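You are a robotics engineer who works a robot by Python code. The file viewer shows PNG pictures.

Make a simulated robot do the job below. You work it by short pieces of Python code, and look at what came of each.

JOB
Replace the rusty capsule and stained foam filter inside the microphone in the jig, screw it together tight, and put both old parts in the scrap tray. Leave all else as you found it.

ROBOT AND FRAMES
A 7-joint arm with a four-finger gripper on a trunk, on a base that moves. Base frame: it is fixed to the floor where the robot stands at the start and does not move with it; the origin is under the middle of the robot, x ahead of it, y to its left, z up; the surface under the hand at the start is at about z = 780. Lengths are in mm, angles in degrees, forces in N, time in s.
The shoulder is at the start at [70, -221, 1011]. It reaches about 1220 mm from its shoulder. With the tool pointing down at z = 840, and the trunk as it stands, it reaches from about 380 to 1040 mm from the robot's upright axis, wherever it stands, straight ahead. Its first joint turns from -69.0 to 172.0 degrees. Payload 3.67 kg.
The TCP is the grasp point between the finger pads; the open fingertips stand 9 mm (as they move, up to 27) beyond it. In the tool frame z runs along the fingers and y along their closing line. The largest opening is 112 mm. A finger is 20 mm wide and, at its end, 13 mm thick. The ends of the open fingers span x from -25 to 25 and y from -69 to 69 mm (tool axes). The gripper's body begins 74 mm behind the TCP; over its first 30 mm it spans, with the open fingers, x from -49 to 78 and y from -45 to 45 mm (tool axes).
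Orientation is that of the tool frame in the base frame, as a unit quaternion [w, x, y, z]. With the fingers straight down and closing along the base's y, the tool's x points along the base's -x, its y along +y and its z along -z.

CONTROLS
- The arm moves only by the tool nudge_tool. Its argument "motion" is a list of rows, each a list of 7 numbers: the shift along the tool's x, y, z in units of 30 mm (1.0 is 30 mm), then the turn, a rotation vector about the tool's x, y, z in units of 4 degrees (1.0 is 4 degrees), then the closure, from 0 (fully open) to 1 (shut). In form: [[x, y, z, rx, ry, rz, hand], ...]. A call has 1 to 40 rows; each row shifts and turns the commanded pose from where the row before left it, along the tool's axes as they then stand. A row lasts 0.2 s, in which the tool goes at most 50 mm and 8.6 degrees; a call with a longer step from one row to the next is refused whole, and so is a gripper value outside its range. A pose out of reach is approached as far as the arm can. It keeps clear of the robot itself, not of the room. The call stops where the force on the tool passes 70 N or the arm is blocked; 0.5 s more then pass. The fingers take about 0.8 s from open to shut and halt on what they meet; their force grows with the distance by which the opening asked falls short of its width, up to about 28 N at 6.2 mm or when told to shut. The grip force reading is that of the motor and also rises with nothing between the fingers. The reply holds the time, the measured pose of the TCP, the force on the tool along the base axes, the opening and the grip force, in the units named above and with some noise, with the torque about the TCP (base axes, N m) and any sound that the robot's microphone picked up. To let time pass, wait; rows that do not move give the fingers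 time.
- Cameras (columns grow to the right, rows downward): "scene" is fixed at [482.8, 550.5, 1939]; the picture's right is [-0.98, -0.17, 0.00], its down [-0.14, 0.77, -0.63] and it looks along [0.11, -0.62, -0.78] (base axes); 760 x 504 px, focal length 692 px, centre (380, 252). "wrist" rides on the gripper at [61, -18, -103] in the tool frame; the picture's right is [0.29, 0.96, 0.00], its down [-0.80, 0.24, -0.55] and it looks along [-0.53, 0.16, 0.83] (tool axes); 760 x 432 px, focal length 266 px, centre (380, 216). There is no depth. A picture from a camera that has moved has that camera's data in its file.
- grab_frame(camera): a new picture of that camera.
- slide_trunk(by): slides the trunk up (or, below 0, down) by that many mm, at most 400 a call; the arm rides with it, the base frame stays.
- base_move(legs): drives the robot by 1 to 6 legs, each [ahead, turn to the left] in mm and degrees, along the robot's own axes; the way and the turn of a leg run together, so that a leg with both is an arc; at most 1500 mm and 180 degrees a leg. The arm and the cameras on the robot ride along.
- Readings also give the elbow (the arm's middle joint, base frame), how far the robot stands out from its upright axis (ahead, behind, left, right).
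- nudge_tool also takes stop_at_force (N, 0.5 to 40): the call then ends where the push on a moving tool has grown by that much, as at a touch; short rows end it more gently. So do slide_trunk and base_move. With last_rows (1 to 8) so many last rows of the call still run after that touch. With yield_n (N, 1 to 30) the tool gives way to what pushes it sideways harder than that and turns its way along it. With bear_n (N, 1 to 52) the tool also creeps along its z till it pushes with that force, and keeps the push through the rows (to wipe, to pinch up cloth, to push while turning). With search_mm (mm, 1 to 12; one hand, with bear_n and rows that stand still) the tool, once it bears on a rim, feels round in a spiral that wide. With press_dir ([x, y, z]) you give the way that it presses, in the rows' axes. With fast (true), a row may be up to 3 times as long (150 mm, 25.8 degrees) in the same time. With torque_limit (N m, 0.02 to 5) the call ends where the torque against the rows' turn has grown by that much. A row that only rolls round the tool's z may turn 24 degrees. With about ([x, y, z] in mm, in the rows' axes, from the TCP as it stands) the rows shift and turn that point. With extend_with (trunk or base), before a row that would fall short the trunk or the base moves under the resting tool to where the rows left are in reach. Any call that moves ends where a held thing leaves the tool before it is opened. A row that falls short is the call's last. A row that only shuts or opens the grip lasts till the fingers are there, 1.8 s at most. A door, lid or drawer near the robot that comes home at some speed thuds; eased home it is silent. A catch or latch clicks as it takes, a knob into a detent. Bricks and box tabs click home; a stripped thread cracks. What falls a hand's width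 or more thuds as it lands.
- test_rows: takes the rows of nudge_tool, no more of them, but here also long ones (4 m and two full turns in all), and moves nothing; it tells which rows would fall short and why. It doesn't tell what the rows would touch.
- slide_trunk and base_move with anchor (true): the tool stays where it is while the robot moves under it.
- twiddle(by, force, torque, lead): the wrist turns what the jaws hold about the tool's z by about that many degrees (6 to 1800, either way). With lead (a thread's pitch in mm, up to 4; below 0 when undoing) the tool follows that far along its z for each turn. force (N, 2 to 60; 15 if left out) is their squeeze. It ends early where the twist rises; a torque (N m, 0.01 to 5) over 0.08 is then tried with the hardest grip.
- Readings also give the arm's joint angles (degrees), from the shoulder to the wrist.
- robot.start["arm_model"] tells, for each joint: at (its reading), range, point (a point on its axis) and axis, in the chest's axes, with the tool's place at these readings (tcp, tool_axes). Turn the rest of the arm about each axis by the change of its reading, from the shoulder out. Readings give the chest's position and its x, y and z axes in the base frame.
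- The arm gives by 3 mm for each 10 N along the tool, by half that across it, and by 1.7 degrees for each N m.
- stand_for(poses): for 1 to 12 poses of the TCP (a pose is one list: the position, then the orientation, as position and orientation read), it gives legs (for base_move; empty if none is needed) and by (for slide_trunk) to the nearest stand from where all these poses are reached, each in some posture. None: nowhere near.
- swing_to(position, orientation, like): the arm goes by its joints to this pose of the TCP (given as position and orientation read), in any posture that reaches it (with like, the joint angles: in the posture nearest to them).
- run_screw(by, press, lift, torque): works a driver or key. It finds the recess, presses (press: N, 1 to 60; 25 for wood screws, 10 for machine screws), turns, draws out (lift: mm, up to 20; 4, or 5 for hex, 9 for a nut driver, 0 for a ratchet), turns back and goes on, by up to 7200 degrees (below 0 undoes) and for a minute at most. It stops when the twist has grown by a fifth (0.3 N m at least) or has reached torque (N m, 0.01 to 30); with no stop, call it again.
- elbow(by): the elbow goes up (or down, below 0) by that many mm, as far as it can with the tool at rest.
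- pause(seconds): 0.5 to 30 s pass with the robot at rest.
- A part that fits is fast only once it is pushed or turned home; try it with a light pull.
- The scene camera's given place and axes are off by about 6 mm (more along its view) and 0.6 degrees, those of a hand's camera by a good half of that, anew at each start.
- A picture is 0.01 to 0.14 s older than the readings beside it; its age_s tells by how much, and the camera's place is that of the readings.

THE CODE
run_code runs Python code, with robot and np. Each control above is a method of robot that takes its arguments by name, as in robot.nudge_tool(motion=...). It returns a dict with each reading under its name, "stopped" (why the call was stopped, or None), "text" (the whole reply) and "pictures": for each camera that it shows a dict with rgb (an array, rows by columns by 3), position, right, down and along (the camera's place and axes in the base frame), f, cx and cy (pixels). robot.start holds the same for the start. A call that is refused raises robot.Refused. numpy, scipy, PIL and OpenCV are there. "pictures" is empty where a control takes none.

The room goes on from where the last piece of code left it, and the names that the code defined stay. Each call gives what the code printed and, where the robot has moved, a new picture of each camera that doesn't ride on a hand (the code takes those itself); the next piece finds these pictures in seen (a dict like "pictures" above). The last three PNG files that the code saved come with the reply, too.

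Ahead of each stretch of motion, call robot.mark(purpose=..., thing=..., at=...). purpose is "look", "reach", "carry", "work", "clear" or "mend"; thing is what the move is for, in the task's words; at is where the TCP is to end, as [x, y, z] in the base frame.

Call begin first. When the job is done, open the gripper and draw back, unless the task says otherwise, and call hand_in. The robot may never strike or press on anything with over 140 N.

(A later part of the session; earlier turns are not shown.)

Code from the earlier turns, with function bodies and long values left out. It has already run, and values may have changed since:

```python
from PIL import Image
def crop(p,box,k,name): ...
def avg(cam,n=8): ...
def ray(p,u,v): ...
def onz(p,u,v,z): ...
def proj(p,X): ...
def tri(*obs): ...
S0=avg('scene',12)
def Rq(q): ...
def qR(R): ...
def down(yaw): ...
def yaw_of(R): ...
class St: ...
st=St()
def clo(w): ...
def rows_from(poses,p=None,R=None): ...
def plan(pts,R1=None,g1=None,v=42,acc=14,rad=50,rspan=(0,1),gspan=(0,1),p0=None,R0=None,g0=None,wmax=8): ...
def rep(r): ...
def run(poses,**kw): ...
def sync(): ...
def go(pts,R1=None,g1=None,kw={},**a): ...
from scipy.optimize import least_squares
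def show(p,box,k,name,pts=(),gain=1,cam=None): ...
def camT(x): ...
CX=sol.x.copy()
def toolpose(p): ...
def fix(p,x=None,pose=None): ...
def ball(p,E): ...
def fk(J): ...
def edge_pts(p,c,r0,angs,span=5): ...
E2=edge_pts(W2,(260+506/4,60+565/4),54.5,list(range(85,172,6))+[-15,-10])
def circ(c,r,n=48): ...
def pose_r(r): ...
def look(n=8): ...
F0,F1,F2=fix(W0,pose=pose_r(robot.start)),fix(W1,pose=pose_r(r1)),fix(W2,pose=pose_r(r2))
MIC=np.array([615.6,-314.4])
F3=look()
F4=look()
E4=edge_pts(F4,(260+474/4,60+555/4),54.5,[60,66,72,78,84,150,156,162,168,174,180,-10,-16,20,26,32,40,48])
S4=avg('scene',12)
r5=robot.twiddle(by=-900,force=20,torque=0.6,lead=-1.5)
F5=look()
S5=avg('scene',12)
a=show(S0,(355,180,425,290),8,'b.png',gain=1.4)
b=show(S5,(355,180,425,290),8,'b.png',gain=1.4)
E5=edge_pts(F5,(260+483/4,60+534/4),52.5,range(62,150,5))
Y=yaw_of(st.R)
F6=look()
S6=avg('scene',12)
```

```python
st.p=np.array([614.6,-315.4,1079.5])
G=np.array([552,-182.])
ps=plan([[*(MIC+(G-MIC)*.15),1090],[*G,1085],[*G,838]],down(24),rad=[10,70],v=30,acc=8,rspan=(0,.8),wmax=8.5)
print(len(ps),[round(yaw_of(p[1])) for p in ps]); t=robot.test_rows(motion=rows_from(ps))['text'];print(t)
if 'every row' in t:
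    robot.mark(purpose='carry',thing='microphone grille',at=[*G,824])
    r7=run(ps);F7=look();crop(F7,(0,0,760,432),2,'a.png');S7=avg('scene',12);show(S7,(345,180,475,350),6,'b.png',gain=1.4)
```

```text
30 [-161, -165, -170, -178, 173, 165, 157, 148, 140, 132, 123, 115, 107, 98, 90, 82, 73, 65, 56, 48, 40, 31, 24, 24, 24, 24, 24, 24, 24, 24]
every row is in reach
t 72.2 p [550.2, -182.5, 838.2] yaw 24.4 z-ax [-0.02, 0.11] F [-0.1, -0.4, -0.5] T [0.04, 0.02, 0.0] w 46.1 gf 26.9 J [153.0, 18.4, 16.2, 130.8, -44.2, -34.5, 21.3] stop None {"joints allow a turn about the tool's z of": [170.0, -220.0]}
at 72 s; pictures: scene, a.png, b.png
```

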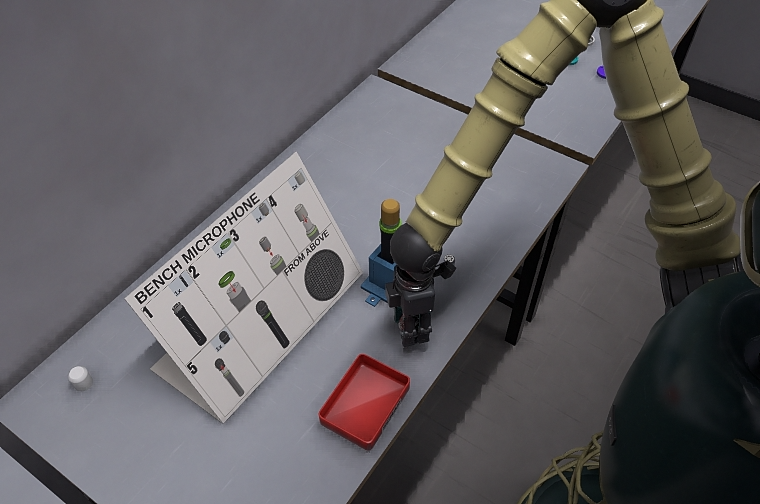

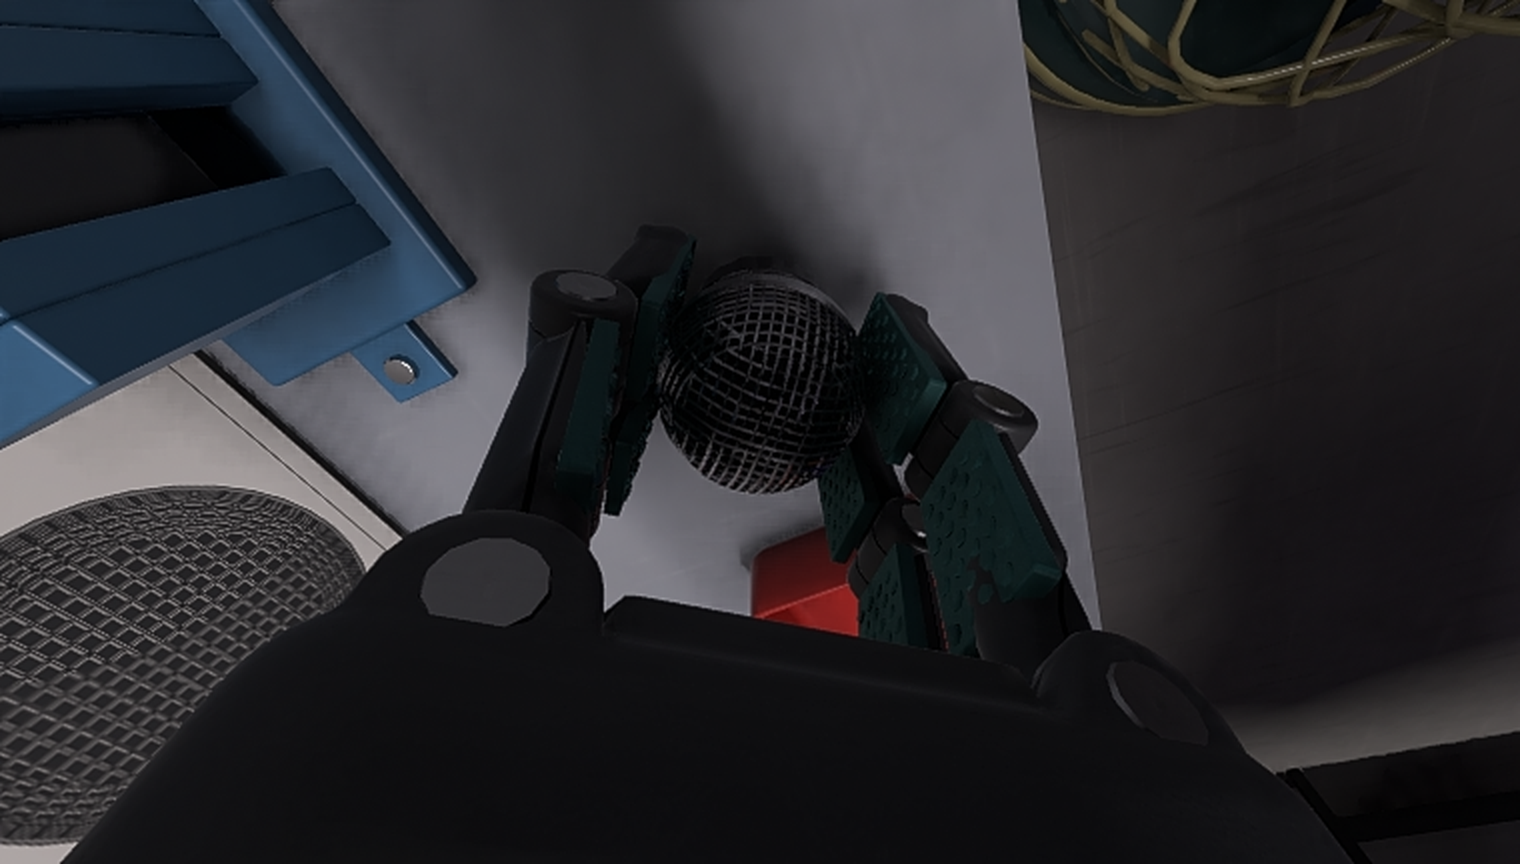

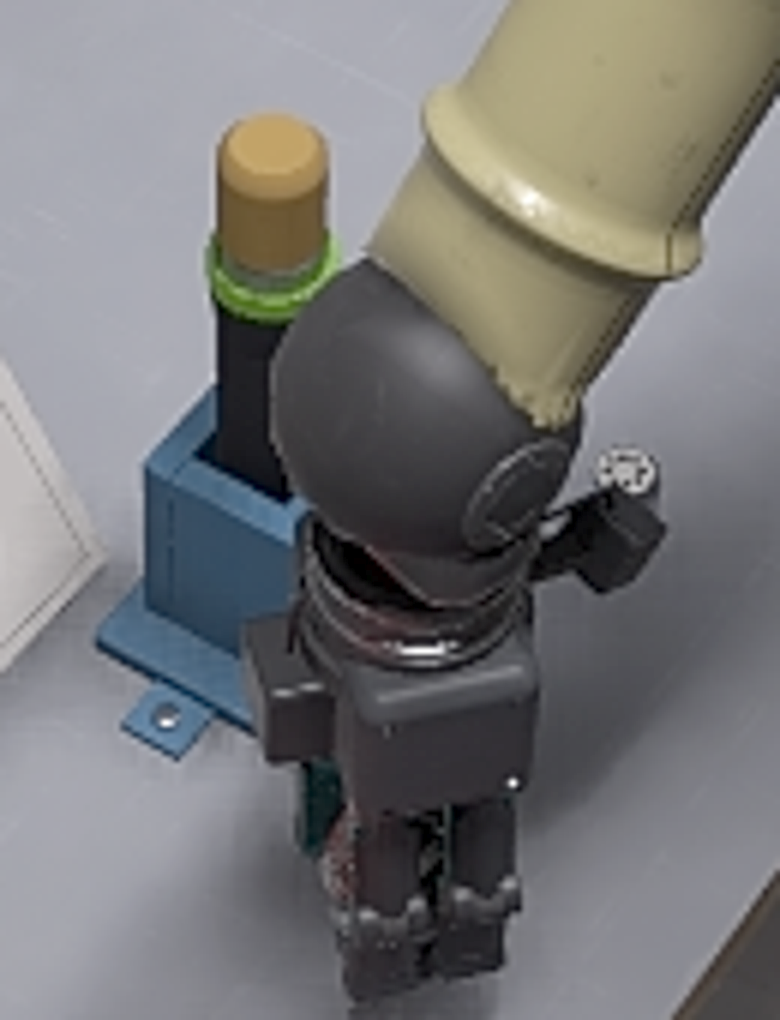

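```python
r8=go([[*G,814]],v=1.6,acc=1.6,kw=dict(stop_at_force=3));print(r8['text'])
F8=look();show(F8,(260,60,500,320),4,'a.png',gain=1.8);
```

```text
t 74.7 p [552.3, -181.0, 823.7] yaw 24.4 z-ax [-0.02, 0.11] F [-0.5, 0.2, 1.1] T [-0.06, -0.01, 0.04] w 46.1 gf 27.4 J [151.7, 17.4, 15.7, 130.8, -44.8, -32.6, 21.8] stop stopped in row 10: the force on the tool changed by as much as was asked; the commanded pose now lies on the row's line, as far along as the tool got {"joints allow a turn about the tool's z of": [170.0, -220.0], 'stopped in row 10': "the force on the tool changed by as much as was asked; the commanded pose now lies on the row's line, as far along as the tool got"}
t: 74.7
position: [552.3, -181.0, 823.7]
orientation: [0.0, -0.211, 0.977, 0.001]
ft_force: [-0.5, 0.2, 1.1]
ft_torque: [-0.06, -0.01, 0.04]
width: 46.1
grasp_force: 27.4
joint angles: [151.7, 17.4, 15.7, 130.8, -44.8, -32.6, 21.8]
elbow: [338.7, -365.0, 1436.8]
joints allow a turn about the tool's z of: [170.0, -220.0]
trunk travel left (down, up): [-461.0, 379.0]
robot x, y, heading: [-2.0, -4.0, -0.0]
stands out: [621.0, 280.0, 300.0, 449.0]
chest position: [1.3, 0.1, 1012.0]
chest axes: [[1.0, 0.0, -0.0001], [0.0, 1.0, 0.0003], [0.0001, -0.0003, 1.0]]
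stopped in row 10: the force on the tool changed by as much as was asked; the commanded pose now lies on the row's line, as far along as the tool got
at 75 s; pictures: scene, a.png
```

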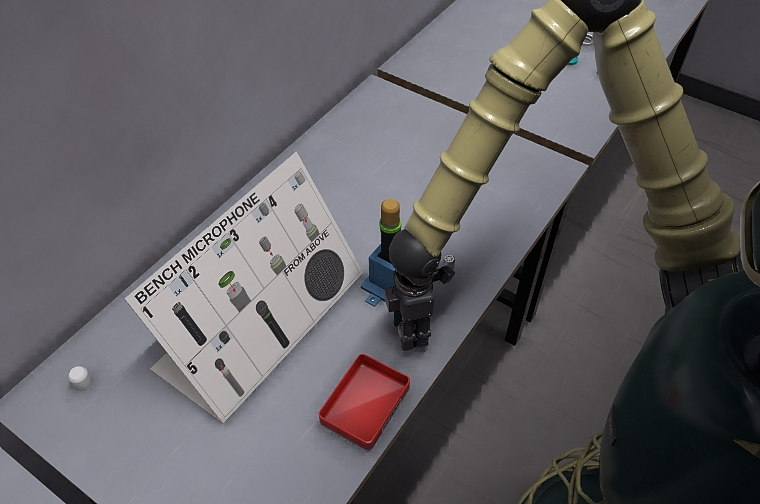

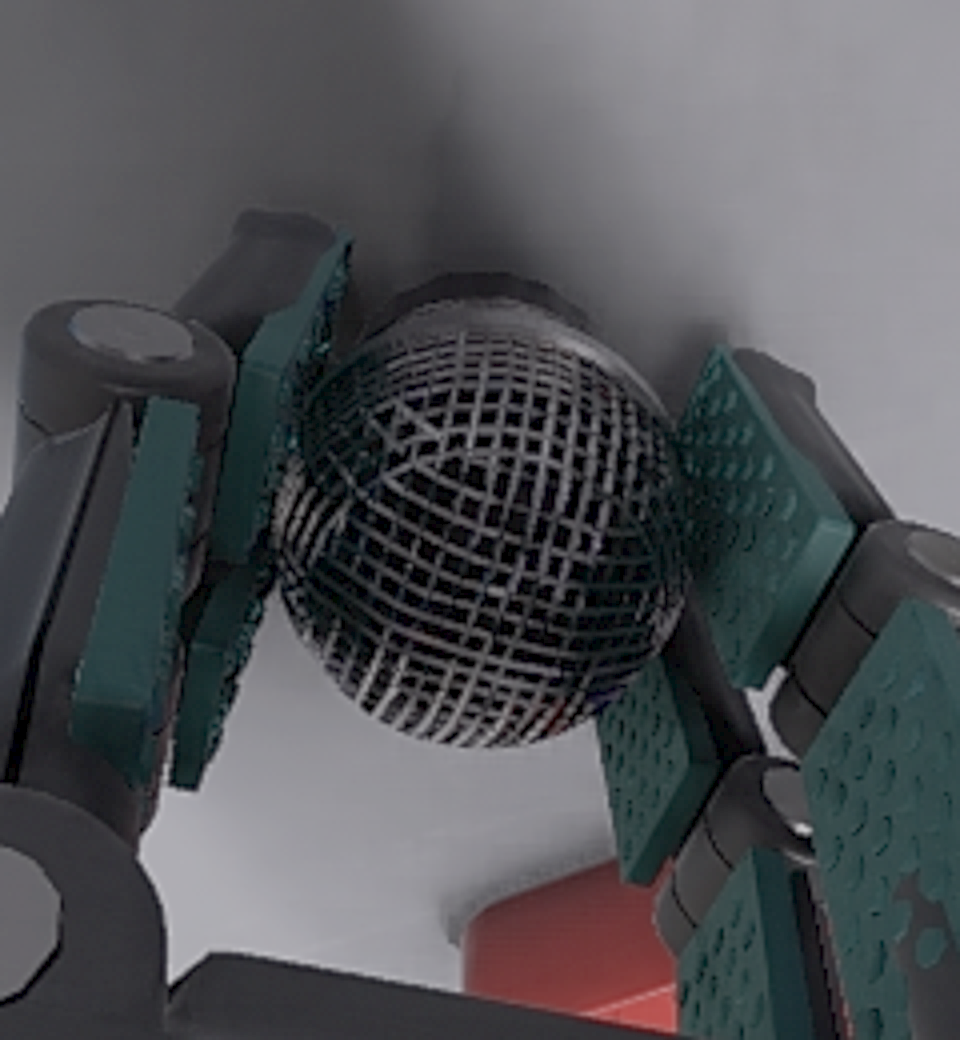

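```python
st.p=np.array([551.2,-182,823.7]);st.R=down(24.3);G=st.p[:2].copy();MIC=np.array([615.0,-314.9])
def rep(r):
    st.last=r; R=Rq(r['orientation'])
    print('t',r['t'],'p',r['position'],'yaw %.1f'%yaw_of(R),'z-ax',np.round(np.degrees(R.apply([0,0,1])[:2]),2).tolist(),'F',r['ft_force'],'T',r['ft_torque'],'w',r['width'],'gf',r['grasp_force'],'J',r['joint angles'],'elbow',r['elbow'],'stop',r['stopped'],{k:v for k,v in r.items() if k not in robot.start and k!='pictures' and not k.startswith('stopped')})
def hold(g,n=1): return [(st.p.copy(),st.R,g)]*n
robot.mark(purpose='clear',thing='microphone grille',at=[*G,900])
r9=run(hold(clo(64)));F9=look()
robot.mark(purpose='reach',thing='stained foam filter',at=[*MIC,1012])
r10=go([[*G,1078],[*MIC,1078],[*MIC,1012]],g1=clo(56),gspan=(.4,.8),rad=[60,35],v=32,acc=9)
F10=look();show(F10,(260,60,500,320),4,'a.png',gain=1.4);
```

```text
t 75.3 p [551.7, -181.9, 823.0] yaw 24.4 z-ax [-0.02, 0.11] F [-0.4, -0.7, 0.3] T [0.02, -0.01, 0.0] w 63.9 gf 0.0 J [151.6, 17.4, 15.7, 130.8, -44.7, -32.6, 21.8] elbow [337.5, -365.2, 1434.0] stop None {'mean force': [-0.27, -0.23, 0.29], "joints allow a turn about the tool's z of": [170.0, -220.0]}
t 79.3 p [614.3, -315.8, 1013.8] yaw 24.4 z-ax [0.02, -0.11] F [0.3, 0.2, -0.6] T [0.0, -0.01, 0.0] w 55.4 gf 0.0 J [157.6, 48.3, 30.3, 115.7, -54.4, -75.7, 15.9] elbow [235.4, -596.8, 1336.2] stop None {"joints allow a turn about the tool's z of": [230.0, -200.0]}
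at 79 s; pictures: scene, a.png
```

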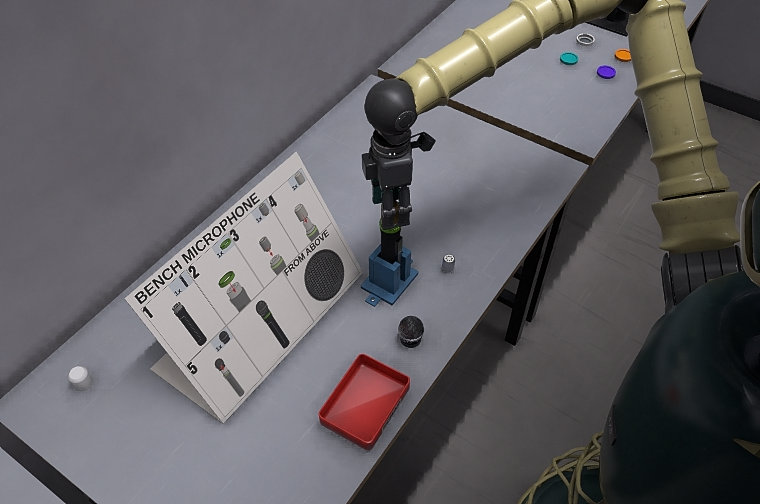

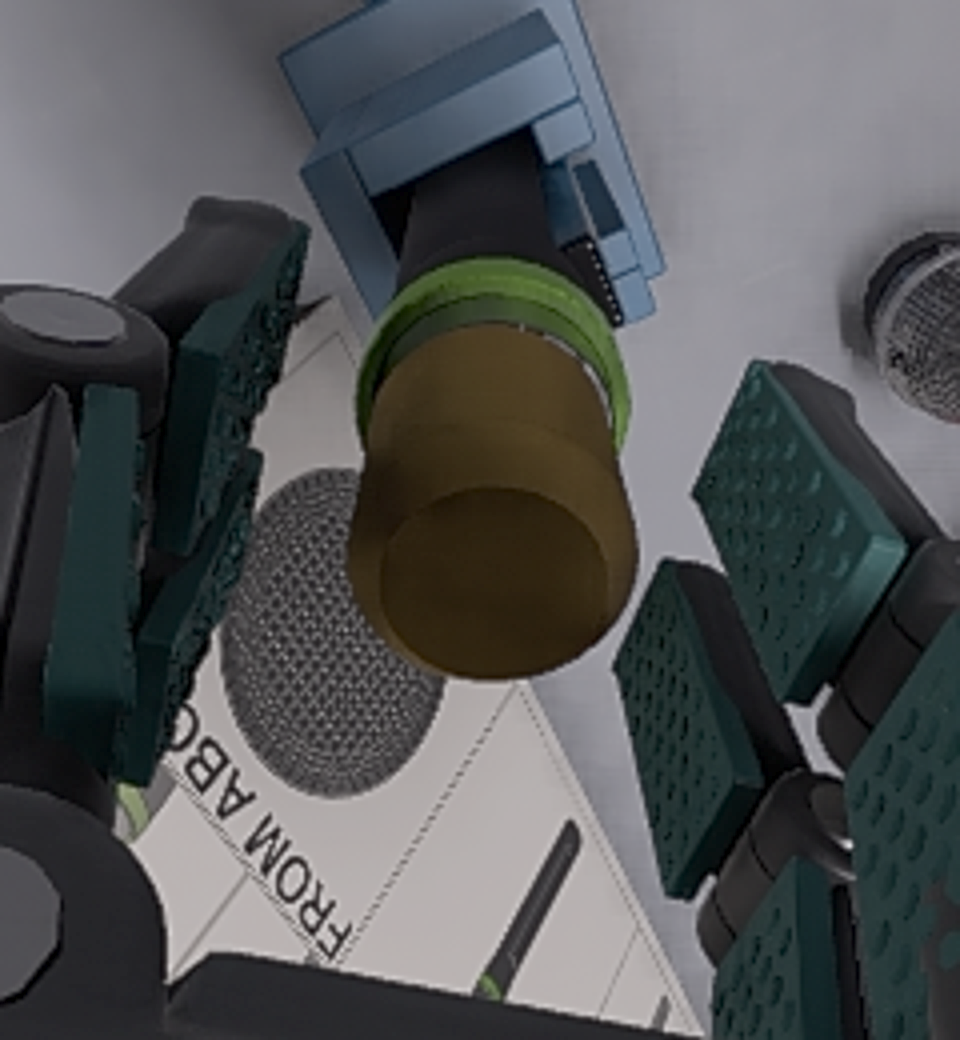

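```python
CAM=camT(CX)
def zp(pts,box=(260,60),k=4): return [(box[0]+u/k,box[1]+v/k) for u,v in pts]
def fitc(p,E,**fx):
    names=['x','y','z','r'];free=[n for n in names if n not in fx]
    def un(v): d=dict(fx);d.update(zip(free,v));return d
    def res(v):
        d=un(v);P=np.array([onz(p,u,w,d['z']) for u,w in E]);return np.hypot(P[:,0]-d['x'],P[:,1]-d['y'])-d['r']
    z0=fx.get('z',20 if p is CAM else 980);c=np.mean([onz(p,u,w,z0) for u,w in E],0)
    i=dict(x=0 if p is CAM else c[0],y=0 if p is CAM else c[1],z=z0,r=15)
    s=least_squares(res,[i[n] for n in free]);d=un(s.x);return np.array([d[n] for n in names]),round(float(np.std(s.fun)),2)
print('top',fitc(CAM,zp([(380,580),(493,487),(608,583),(495,680),(410,516),(575,513)]),x=0))
print('shoulder',fitc(CAM,zp([(348,550),(488,423),(638,560),(375,630),(610,630)]),x=0))
print('bottom',fitc(CAM,zp([(490,322),(400,360),(375,400),(580,360),(607,410),(440,333),(540,333)]),x=0))
print('ring',fitc(CAM,zp([(490,257),(400,290),(580,290),(440,265),(540,265)]),x=0,r=20.3))
show(F10,(335,110,435,240),9,'a.png',circ([0,0,-1],12)+circ([0,0,6],16.3)+circ([0,0,39],16.3)+circ([0,0,48],20.3)+circ([0,0,54],20.3),1.8,CAM);
```

```text
top (array([ 0. ,  1.6, -2.3, 12.6]), 0.08)
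shoulder (array([ 0. ,  1.5,  3.6, 16.9]), 0.19)
bottom (array([ 0. ,  1.4, 36.9, 17. ]), 0.04)
ring (array([ 0. ,  1.5, 57.1, 20.3]), 0.09)
at 79 s; pictures: a.png
```

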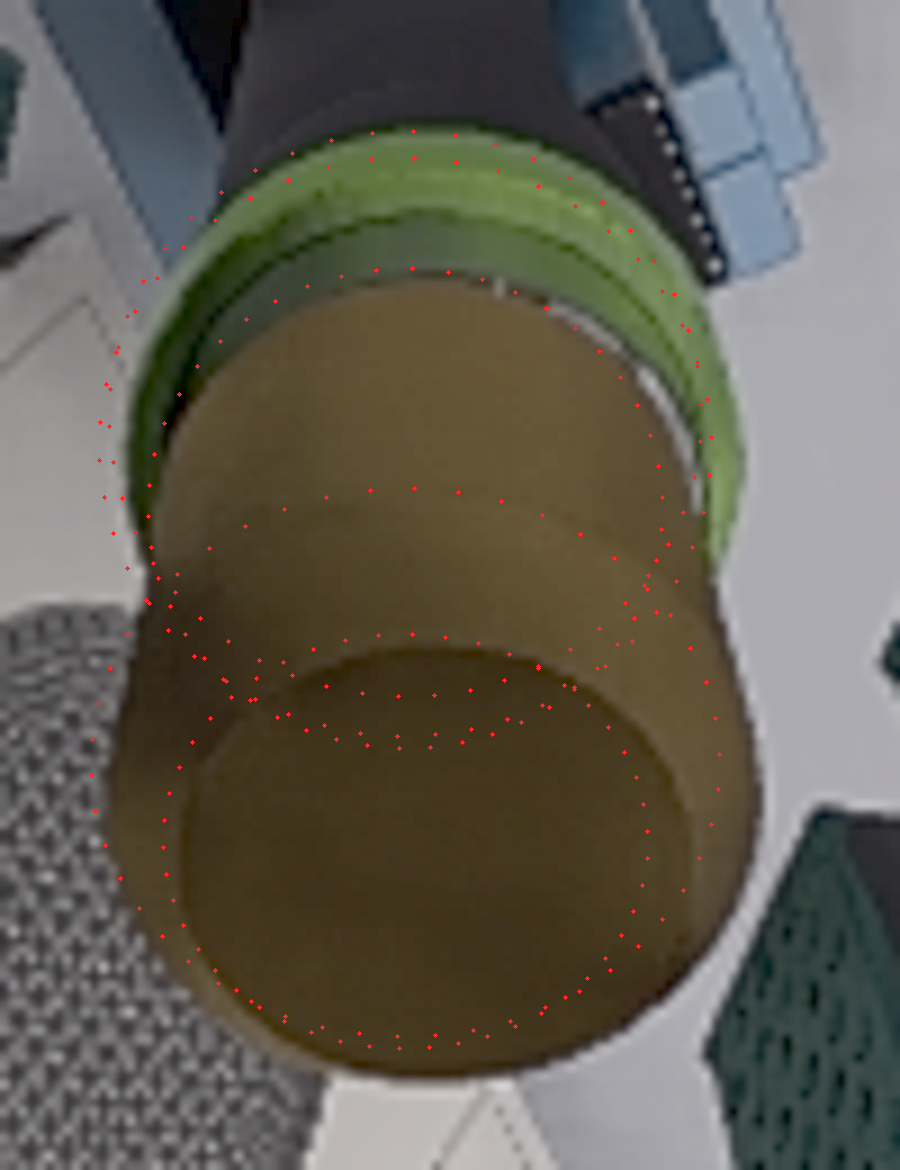

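```python
MIC=np.array([614.5,-313.6]);P=np.r_[MIC,1012]
r11=run([(P,st.R,clo(44)),(P,st.R,clo(36)),(P,st.R,clo(28.5)),(P,st.R,clo(28.5)),(P,st.R,clo(28.5))]);F11=look()
robot.mark(purpose='work',thing='stained foam filter',at=[*MIC,1066])
r12=go([[*MIC,1066]],v=5,acc=2,kw=dict(stop_at_force=12))
F12=look();a=show(F11,(300,60,460,280),4,'a.png',gain=1.4);b=show(F12,(300,60,460,280),4,'a.png',gain=1.4);Image.fromarray(np.hstack([a,b])).save('a.png')
S12=avg('scene');show(S12,(345,150,435,290),8,'b.png',gain=1.4);
```

```text
t 80.8 p [615.6, -314.8, 1013.3] yaw 24.4 z-ax [0.0, 0.0] F [0.4, 0.3, -0.7] T [0.02, 0.02, -0.03] w 32.9 gf 16.2 J [157.6, 48.2, 30.4, 115.7, -54.3, -75.5, 15.9] elbow [235.7, -596.4, 1333.3] stop None {'mean force': [-0.37, -0.27, 0.41], "joints allow a turn about the tool's z of": [230.0, -200.0]}
t 84.1 p [613.6, -314.9, 1067.7] yaw 24.4 z-ax [0.0, 0.0] F [0.4, -0.2, 0.0] T [0.02, -0.02, 0.0] w 32.9 gf 16.1 J [160.3, 47.2, 32.1, 112.5, -50.8, -80.2, 14.1] elbow [220.2, -588.6, 1346.2] stop None {"joints allow a turn about the tool's z of": [170.0, -200.0]}
at 84 s; pictures: scene, a.png, b.png
```

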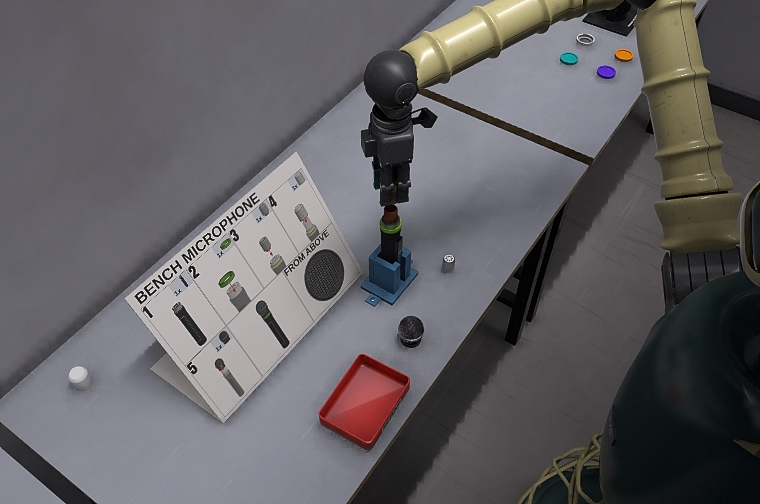

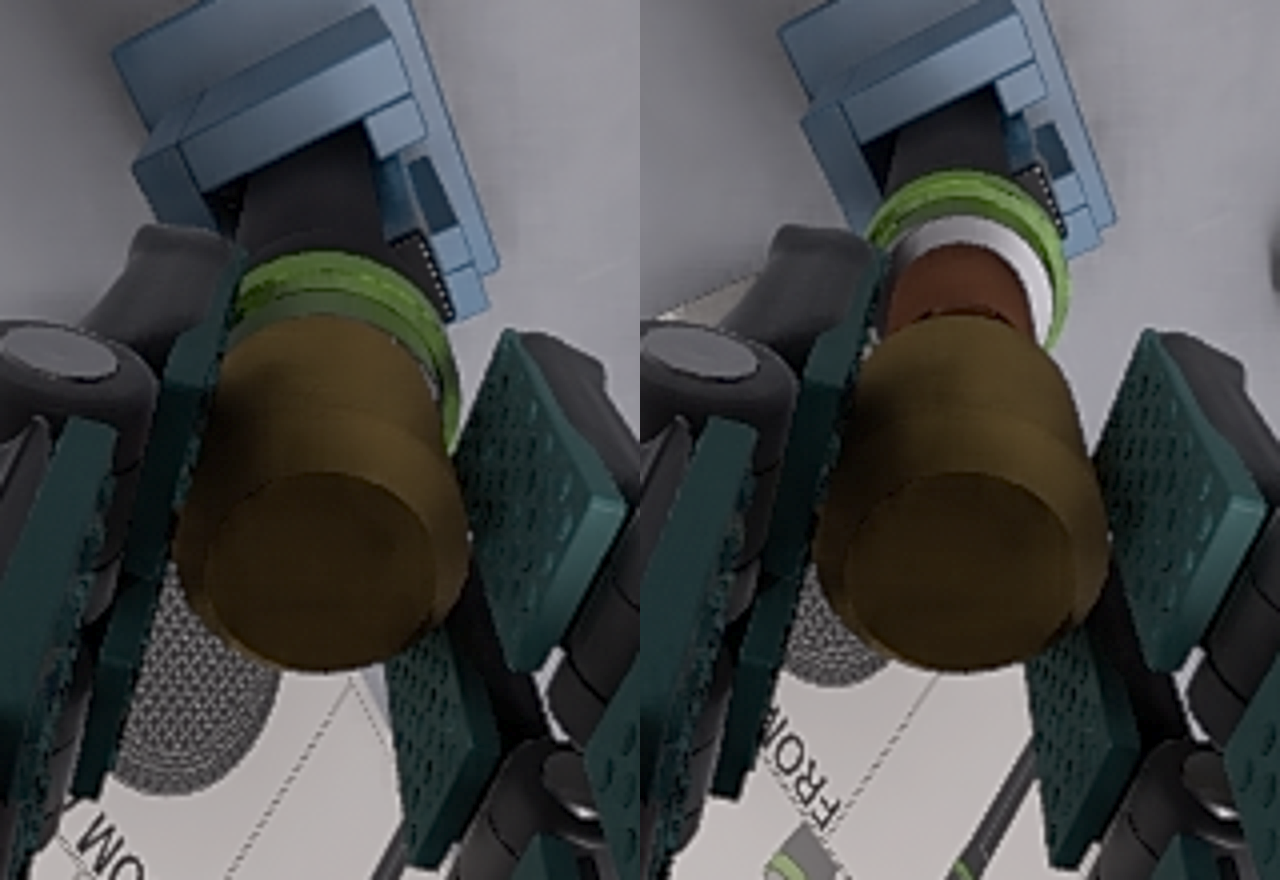

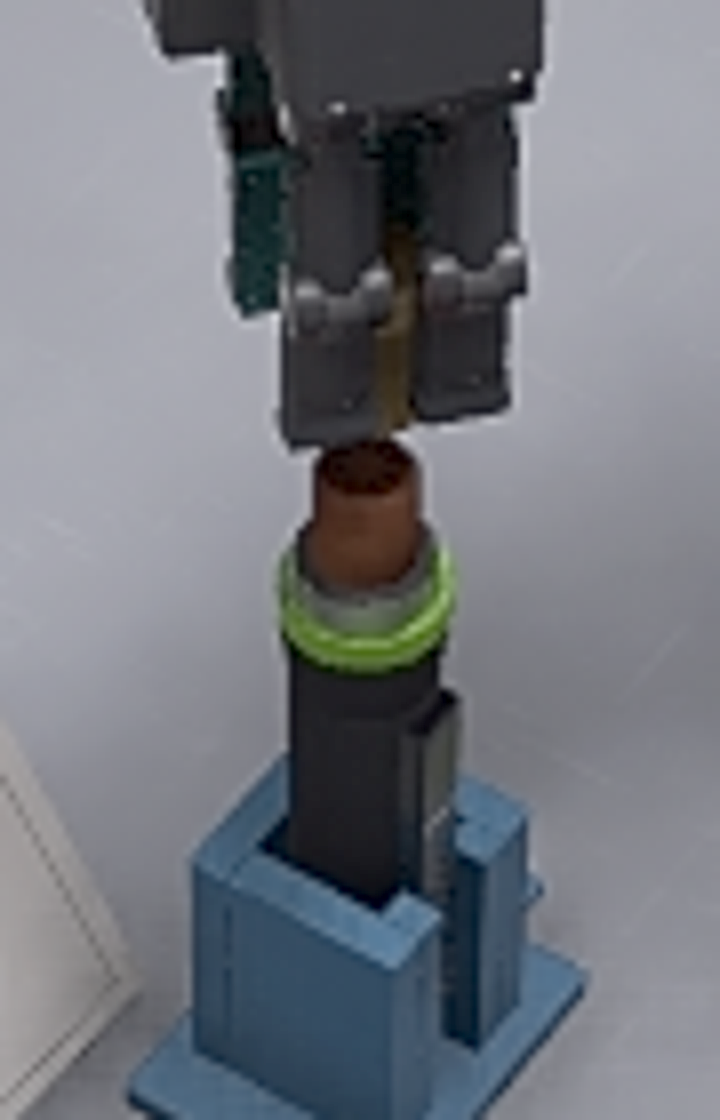

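```python
TC=[]
for a,b in(((1197,12),(388,374)),((1402,107),(125,315)),((1255,285),(42,110)),((1070,213),(372,195))):
    X,e=tri((F1,a[0]/2,a[1]/2),(F4,b[0]/2,b[1]/2));TC.append(X);print(X,e)
TC=np.array(TC);print(TC.mean(0))
print('B',tri((F1,305+777/7,35+546/7),(F7,400/2,370/2),(F4,653/2,162/2)))
print('card corner',tri((F0,390+378/5,140+510/5),(F4,772/2,80/2),(F10,260+334/4,60+294/4)))
print('cap',onz(F0,390+524/5,140+161/5,808),tri((F0,390+524/5,140+161/5),(S0,449.3,258.5)))
```

```text
[538.2 -73.  810.2] [array([0.3, 0.1]), array([0.3, 0. ])]
[588.9  57.6 814.1] [array([1.6, 0.6]), array([2.2, 0.2])]
[688.8  22.  813.3] [array([1.1, 0.7]), array([2.8, 0.7])]
[ 638.6 -105.2  796.8] [array([0.8, 0.3]), array([1.2, 0.2])]
[613.6 -24.7 808.6]
B (array([ 640.7, -258.8,  784.7]), [array([0.2, 0.8]), array([1.1, 0.4]), array([1. , 0.9])])
card corner (array([ 674.3, -325.8,  779.2]), [array([ 0.3, -0.1]), array([ 0.2, -0.4]), array([-0.2, -0. ])])
cap [ 498.7 -367.3  808. ] (array([ 499.2, -362.5,  800. ]), [array([ 0.6, -0.9]), array([-0.8, -0.3])])
at 84 s; pictures: none, as the robot has not moved
```

```python
LG=np.array([.365,.931]);TR=np.array([614,-24.]);T1=TR+28*LG;T2=TR-27*LG
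ps=plan([[*(MIC+(T1-MIC)*.1),1073],[*T1,1050],[*T1,830]],down(69),rad=[10,150],v=36,acc=8,rspan=(0,.75))
t=robot.test_rows(motion=rows_from(ps))['text'];print(t)
def touch(dz,f=3,v=1.6):
    p0=st.p.copy();R0=st.R
    r=go([p0+[0,0,-dz]],v=v,acc=v,kw=dict(stop_at_force=f))
    if r['stopped']: st.p=np.r_[p0[:2],r['position'][2]];st.R=R0
    return r
if 'every row' in t:
    robot.mark(purpose='carry',thing='stained foam filter',at=[*T1,820])
    run(ps);r13=touch(18,v=2);F13=look();crop(F13,(0,0,760,432),2,'a.png')
```

```text
every row is in reach
t 87.9 p [624.8, 1.1, 830.2] yaw 68.8 z-ax [-0.16, 0.03] F [0.1, 0.4, -0.6] T [0.03, 0.0, -0.01] w 32.9 gf 16.4 J [131.2, 18.5, 46.4, 115.1, -59.3, -53.2, 1.9] elbow [464.0, -361.0, 1324.8] stop None {"joints allow a turn about the tool's z of": [200.0, -180.0]}
t 89.9 p [623.8, 3.0, 821.7] yaw 68.8 z-ax [-0.16, 0.03] F [-0.6, -0.6, 0.5] T [-0.01, -0.01, 0.0] w 32.9 gf 16.7 J [130.8, 18.1, 45.8, 115.3, -59.8, -52.4, 2.2] elbow [468.0, -355.4, 1322.1] stop stopped in row 7: the force on the tool changed by as much as was asked; the commanded pose now lies on the row's line, as far along as the tool got {"joints allow a turn about the tool's z of": [200.0, -180.0]}
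at 90 s; pictures: scene, a.png
```

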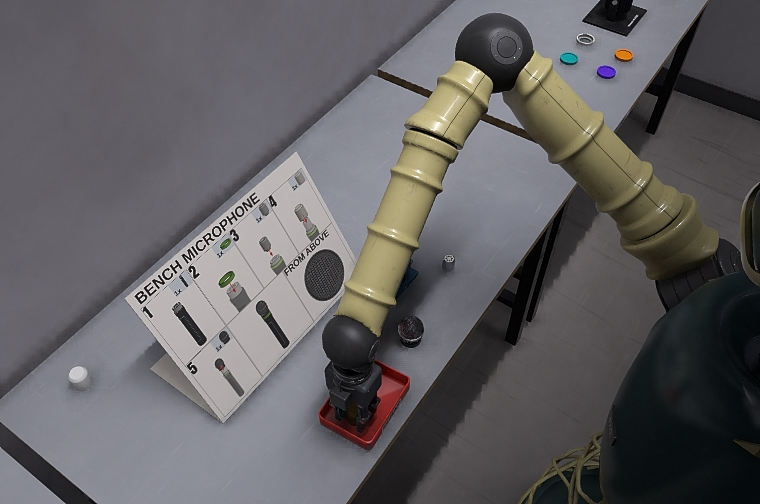

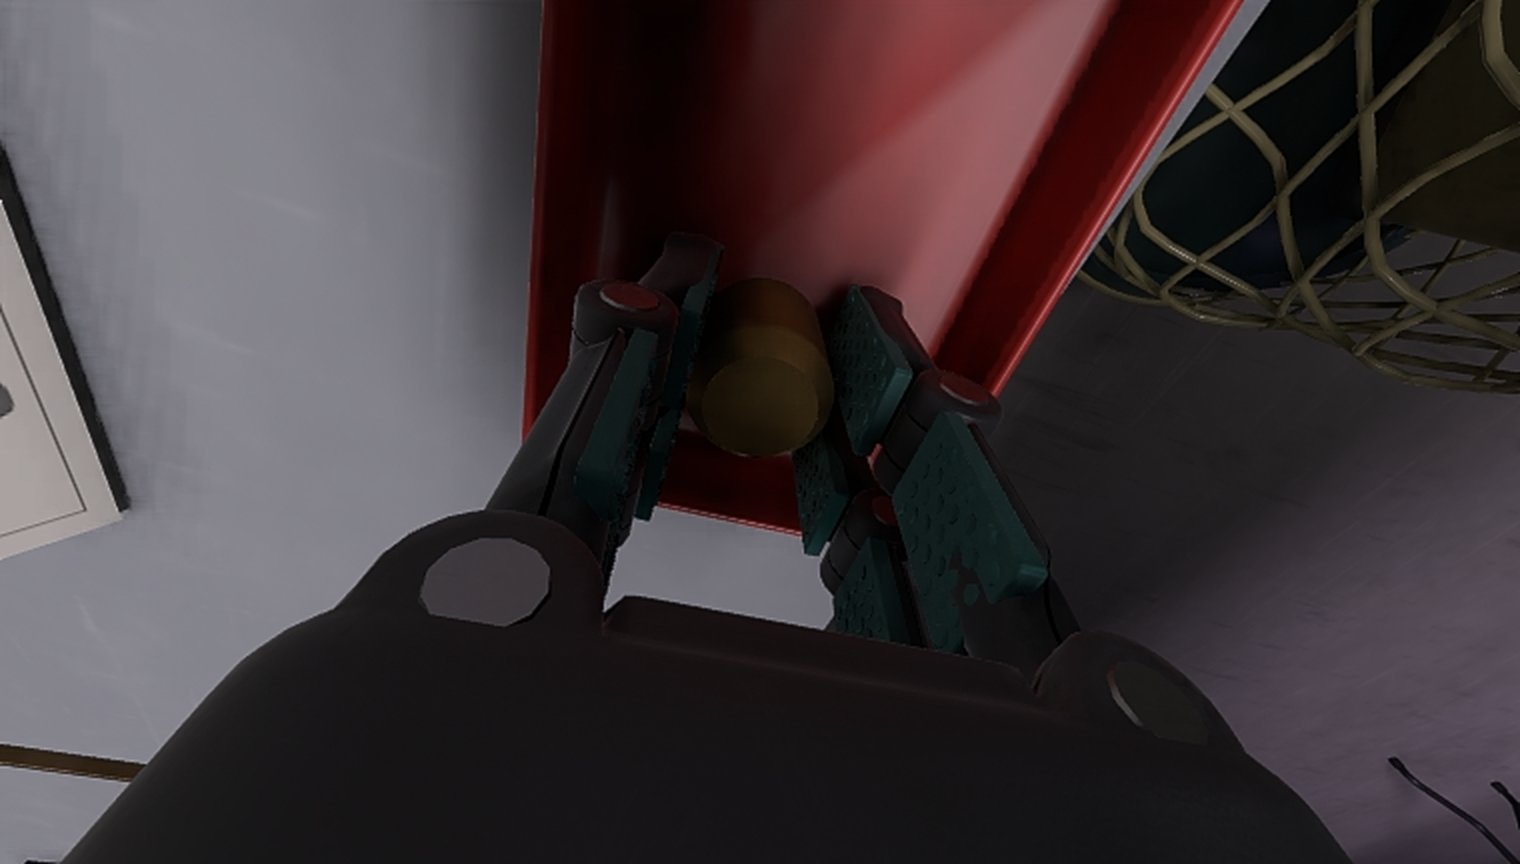

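```python
robot.mark(purpose='clear',thing='stained foam filter',at=[*T1,900])
run(hold(clo(48)))
robot.mark(purpose='reach',thing='rusty capsule',at=[*MIC,1008])
r14=go([[*T1,1050],[*MIC,1070],[*MIC,1008]],rad=[150,35],v=36,acc=8)
F14=look();show(F14,(300,90,460,250),6,'a.png',gain=1.5);S14=avg('scene');show(S14,(345,150,435,290),8,'b.png',gain=1.4);crop(F14,(0,0,760,432),2,'c.png')
```

```text
t 90.4 p [624.0, 2.7, 821.4] yaw 68.8 z-ax [-0.16, 0.03] F [-0.2, 0.0, 0.5] T [-0.01, -0.03, 0.02] w 47.9 gf 0.0 J [130.8, 18.1, 45.8, 115.3, -59.8, -52.4, 2.2] elbow [468.0, -355.4, 1322.1] stop None {'mean force': [-0.11, 0.35, 0.21], "joints allow a turn about the tool's z of": [200.0, -180.0]}
t 95.4 p [614.8, -314.3, 1008.3] yaw 68.8 z-ax [-0.16, 0.03] F [0.6, 1.0, 0.8] T [-0.02, 0.03, 0.01] w 47.9 gf 0.1 J [150.5, 54.0, 40.8, 115.9, -59.8, -81.7, -23.9] elbow [254.9, -628.1, 1281.3] stop None {"joints allow a turn about the tool's z of": [270.0, -150.0]}
at 95 s; pictures: scene, a.png, b.png, c.png
```

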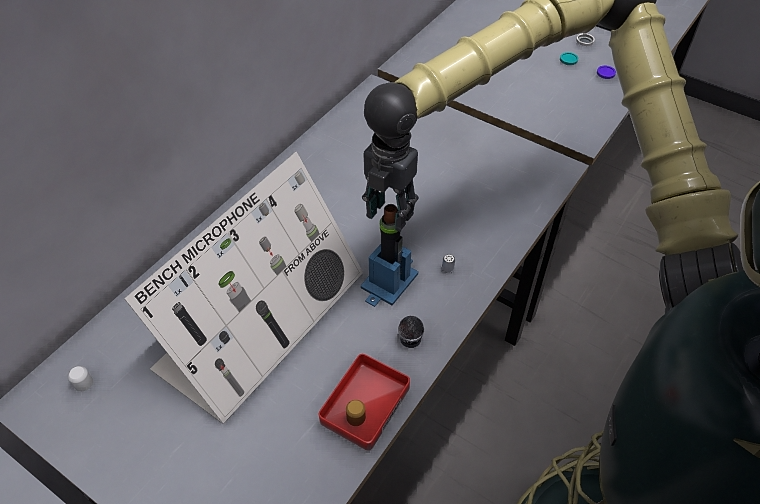

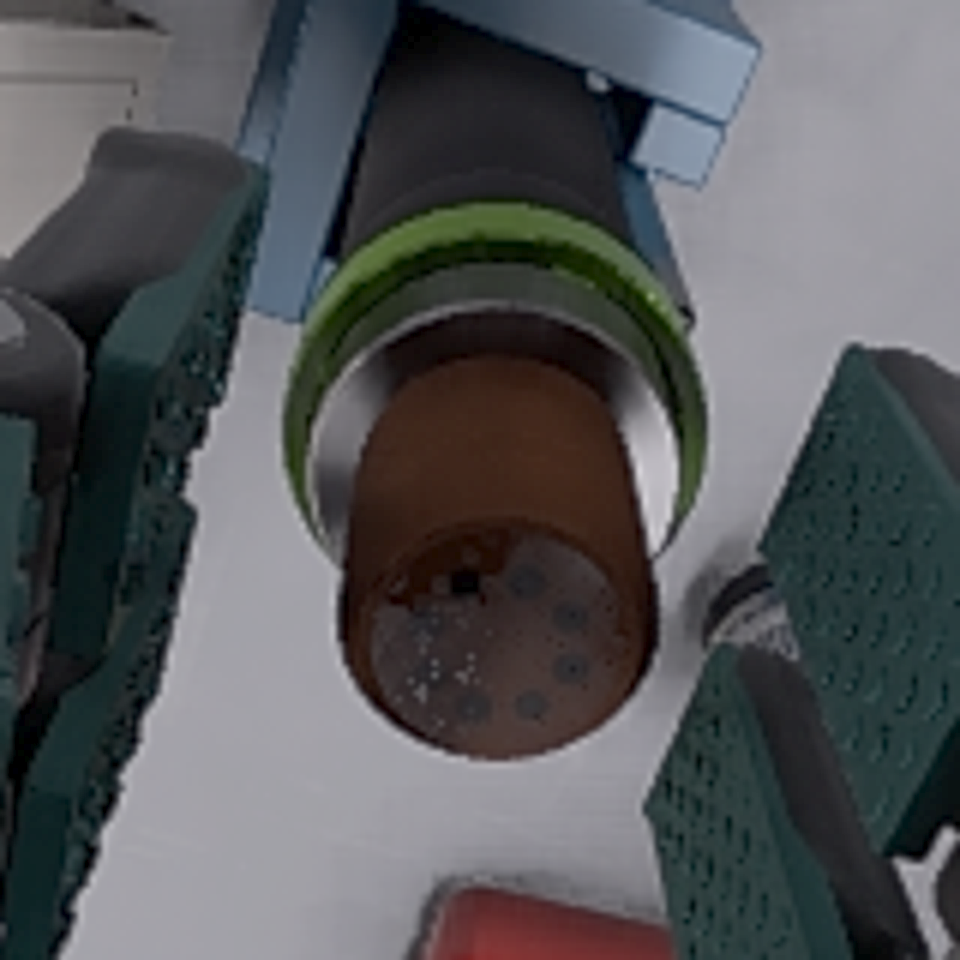

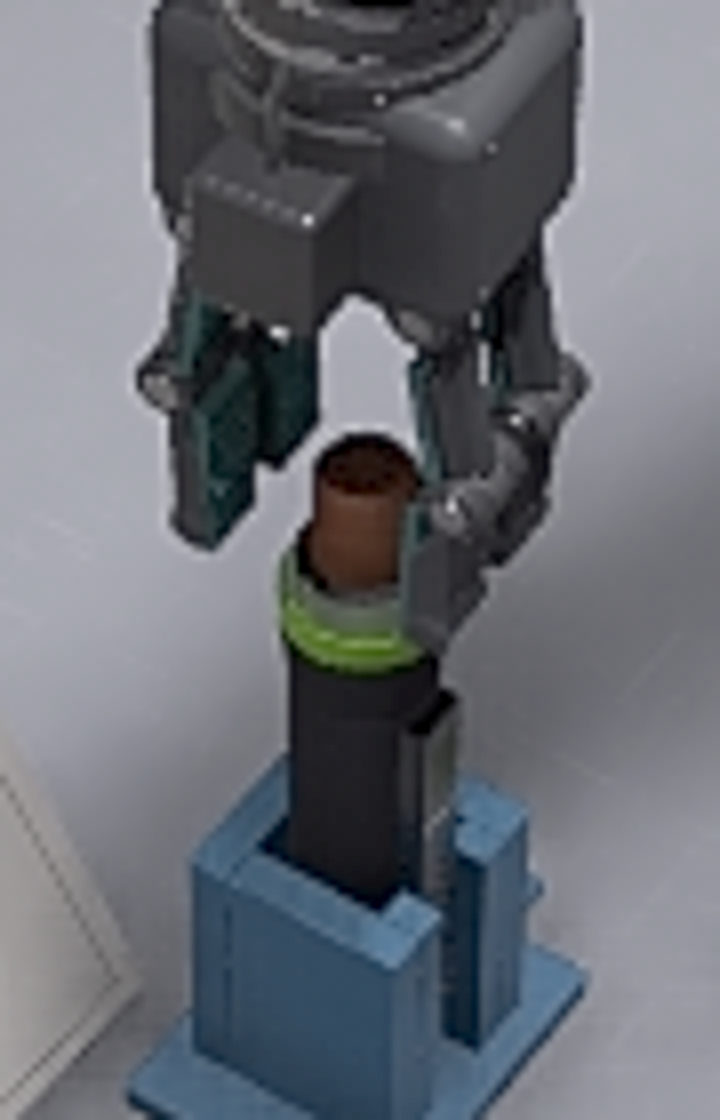

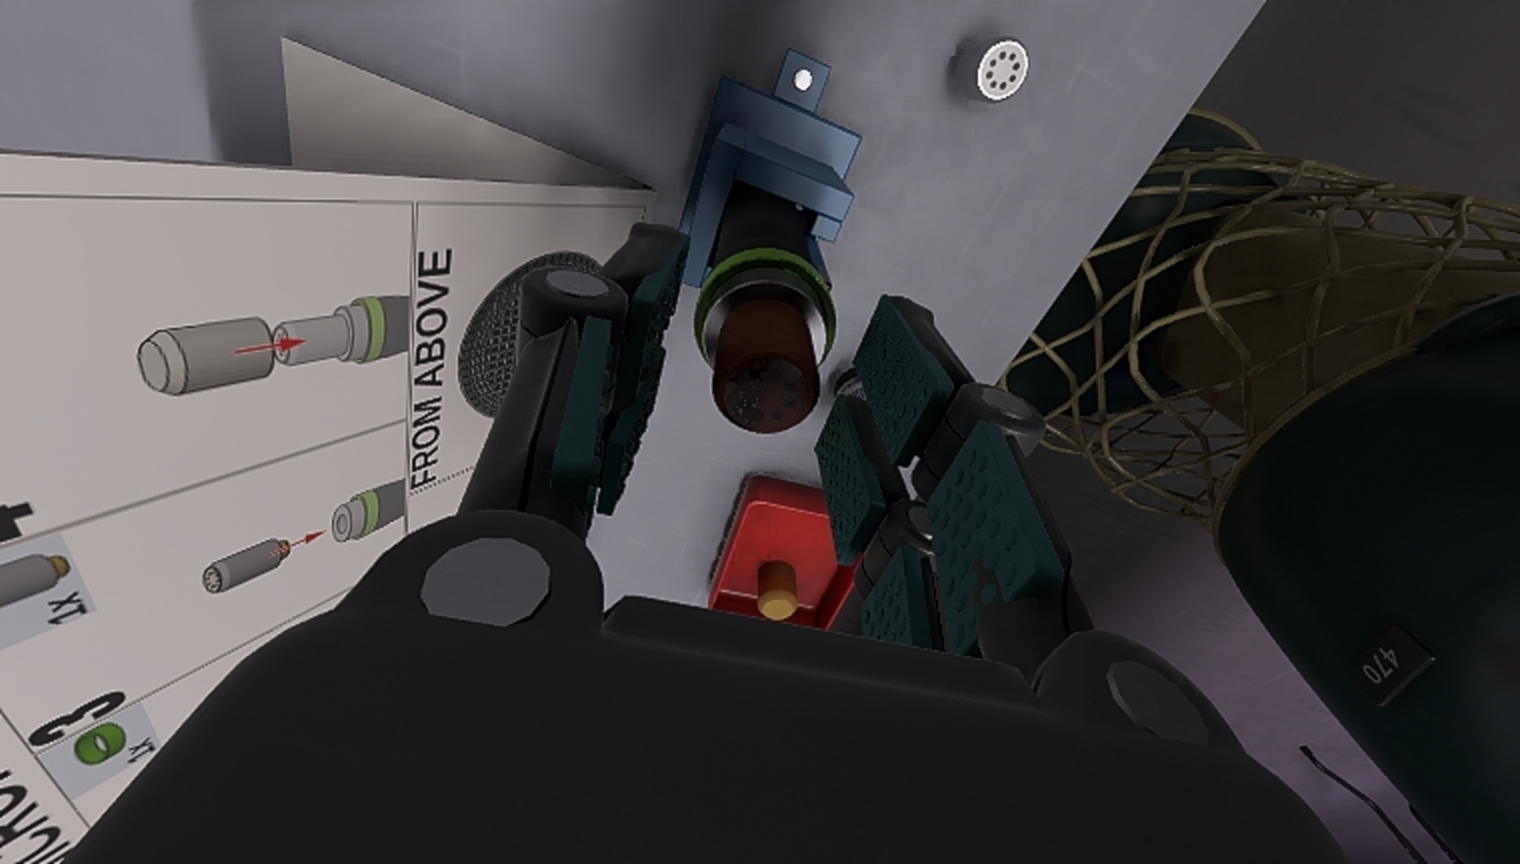

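```python
Z=lambda pts:zp(pts,(300,90),6)
neck14=Z([(495,303),(309,468),(680,470),(380,342),(610,342),(325,532),(664,540)])
print('neck',fitc(CAM,neck14,x=0),fitc(CAM,neck14,r=16.5))
print('capbase',fitc(CAM,Z([(495,354),(400,388),(590,388),(365,430),(622,430)]),x=0))
print('captop',fitc(CAM,Z([(337,625),(659,625),(497,760),(375,708),(620,708)]),x=0))
holes14=Z([(464,582),(526,581),(569,616),(570,667),(531,704),(472,705),(428,671),(424,621)])
print('holes',fitc(CAM,holes14,x=0))
print('ring',fitc(CAM,Z([(495,201),(400,226),(590,224),(340,275),(650,275)]),x=0,r=20.3))
show(F14,(465,10,525,60),14,'a.png',gain=1.3)
print('new cap',tri((F0,390+524/5,140+161/5),(F14,1003/2,70/2)),'screwA',tri((F0,390+372/5,140+326/5),(F14,803/2,79/2)))
im=Image.fromarray(F14['rgb']).crop((0,135,210,330)).rotate(-90,expand=True);im.resize((im.width*7,im.height*4),Image.LANCZOS).save('b.png')
```

```text
neck (array([ 0. ,  1.5, 36.4, 17.2]), 0.15) (array([ 2.5,  0.7, 30.6, 16.5]), 0.14)
capbase (array([ 0. ,  1.3, 34.7, 13.2]), 0.04)
captop (array([ 0. ,  1.5,  9.3, 12.8]), 0.07)
holes (array([0. , 1.4, 6.3, 6. ]), 0.06)
ring (array([ 0. ,  1.6, 58.1, 20.3]), 0.04)
new cap (array([ 497.1, -368.9,  811.9]), [array([ 0.4, -0.1]), array([-0.4, -0.6])]) screwA (array([ 587.6, -372.6,  781. ]), [array([ 0.3, -0.1]), array([-0.4, -0.5])])
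at 95 s; pictures: a.png, b.png
```

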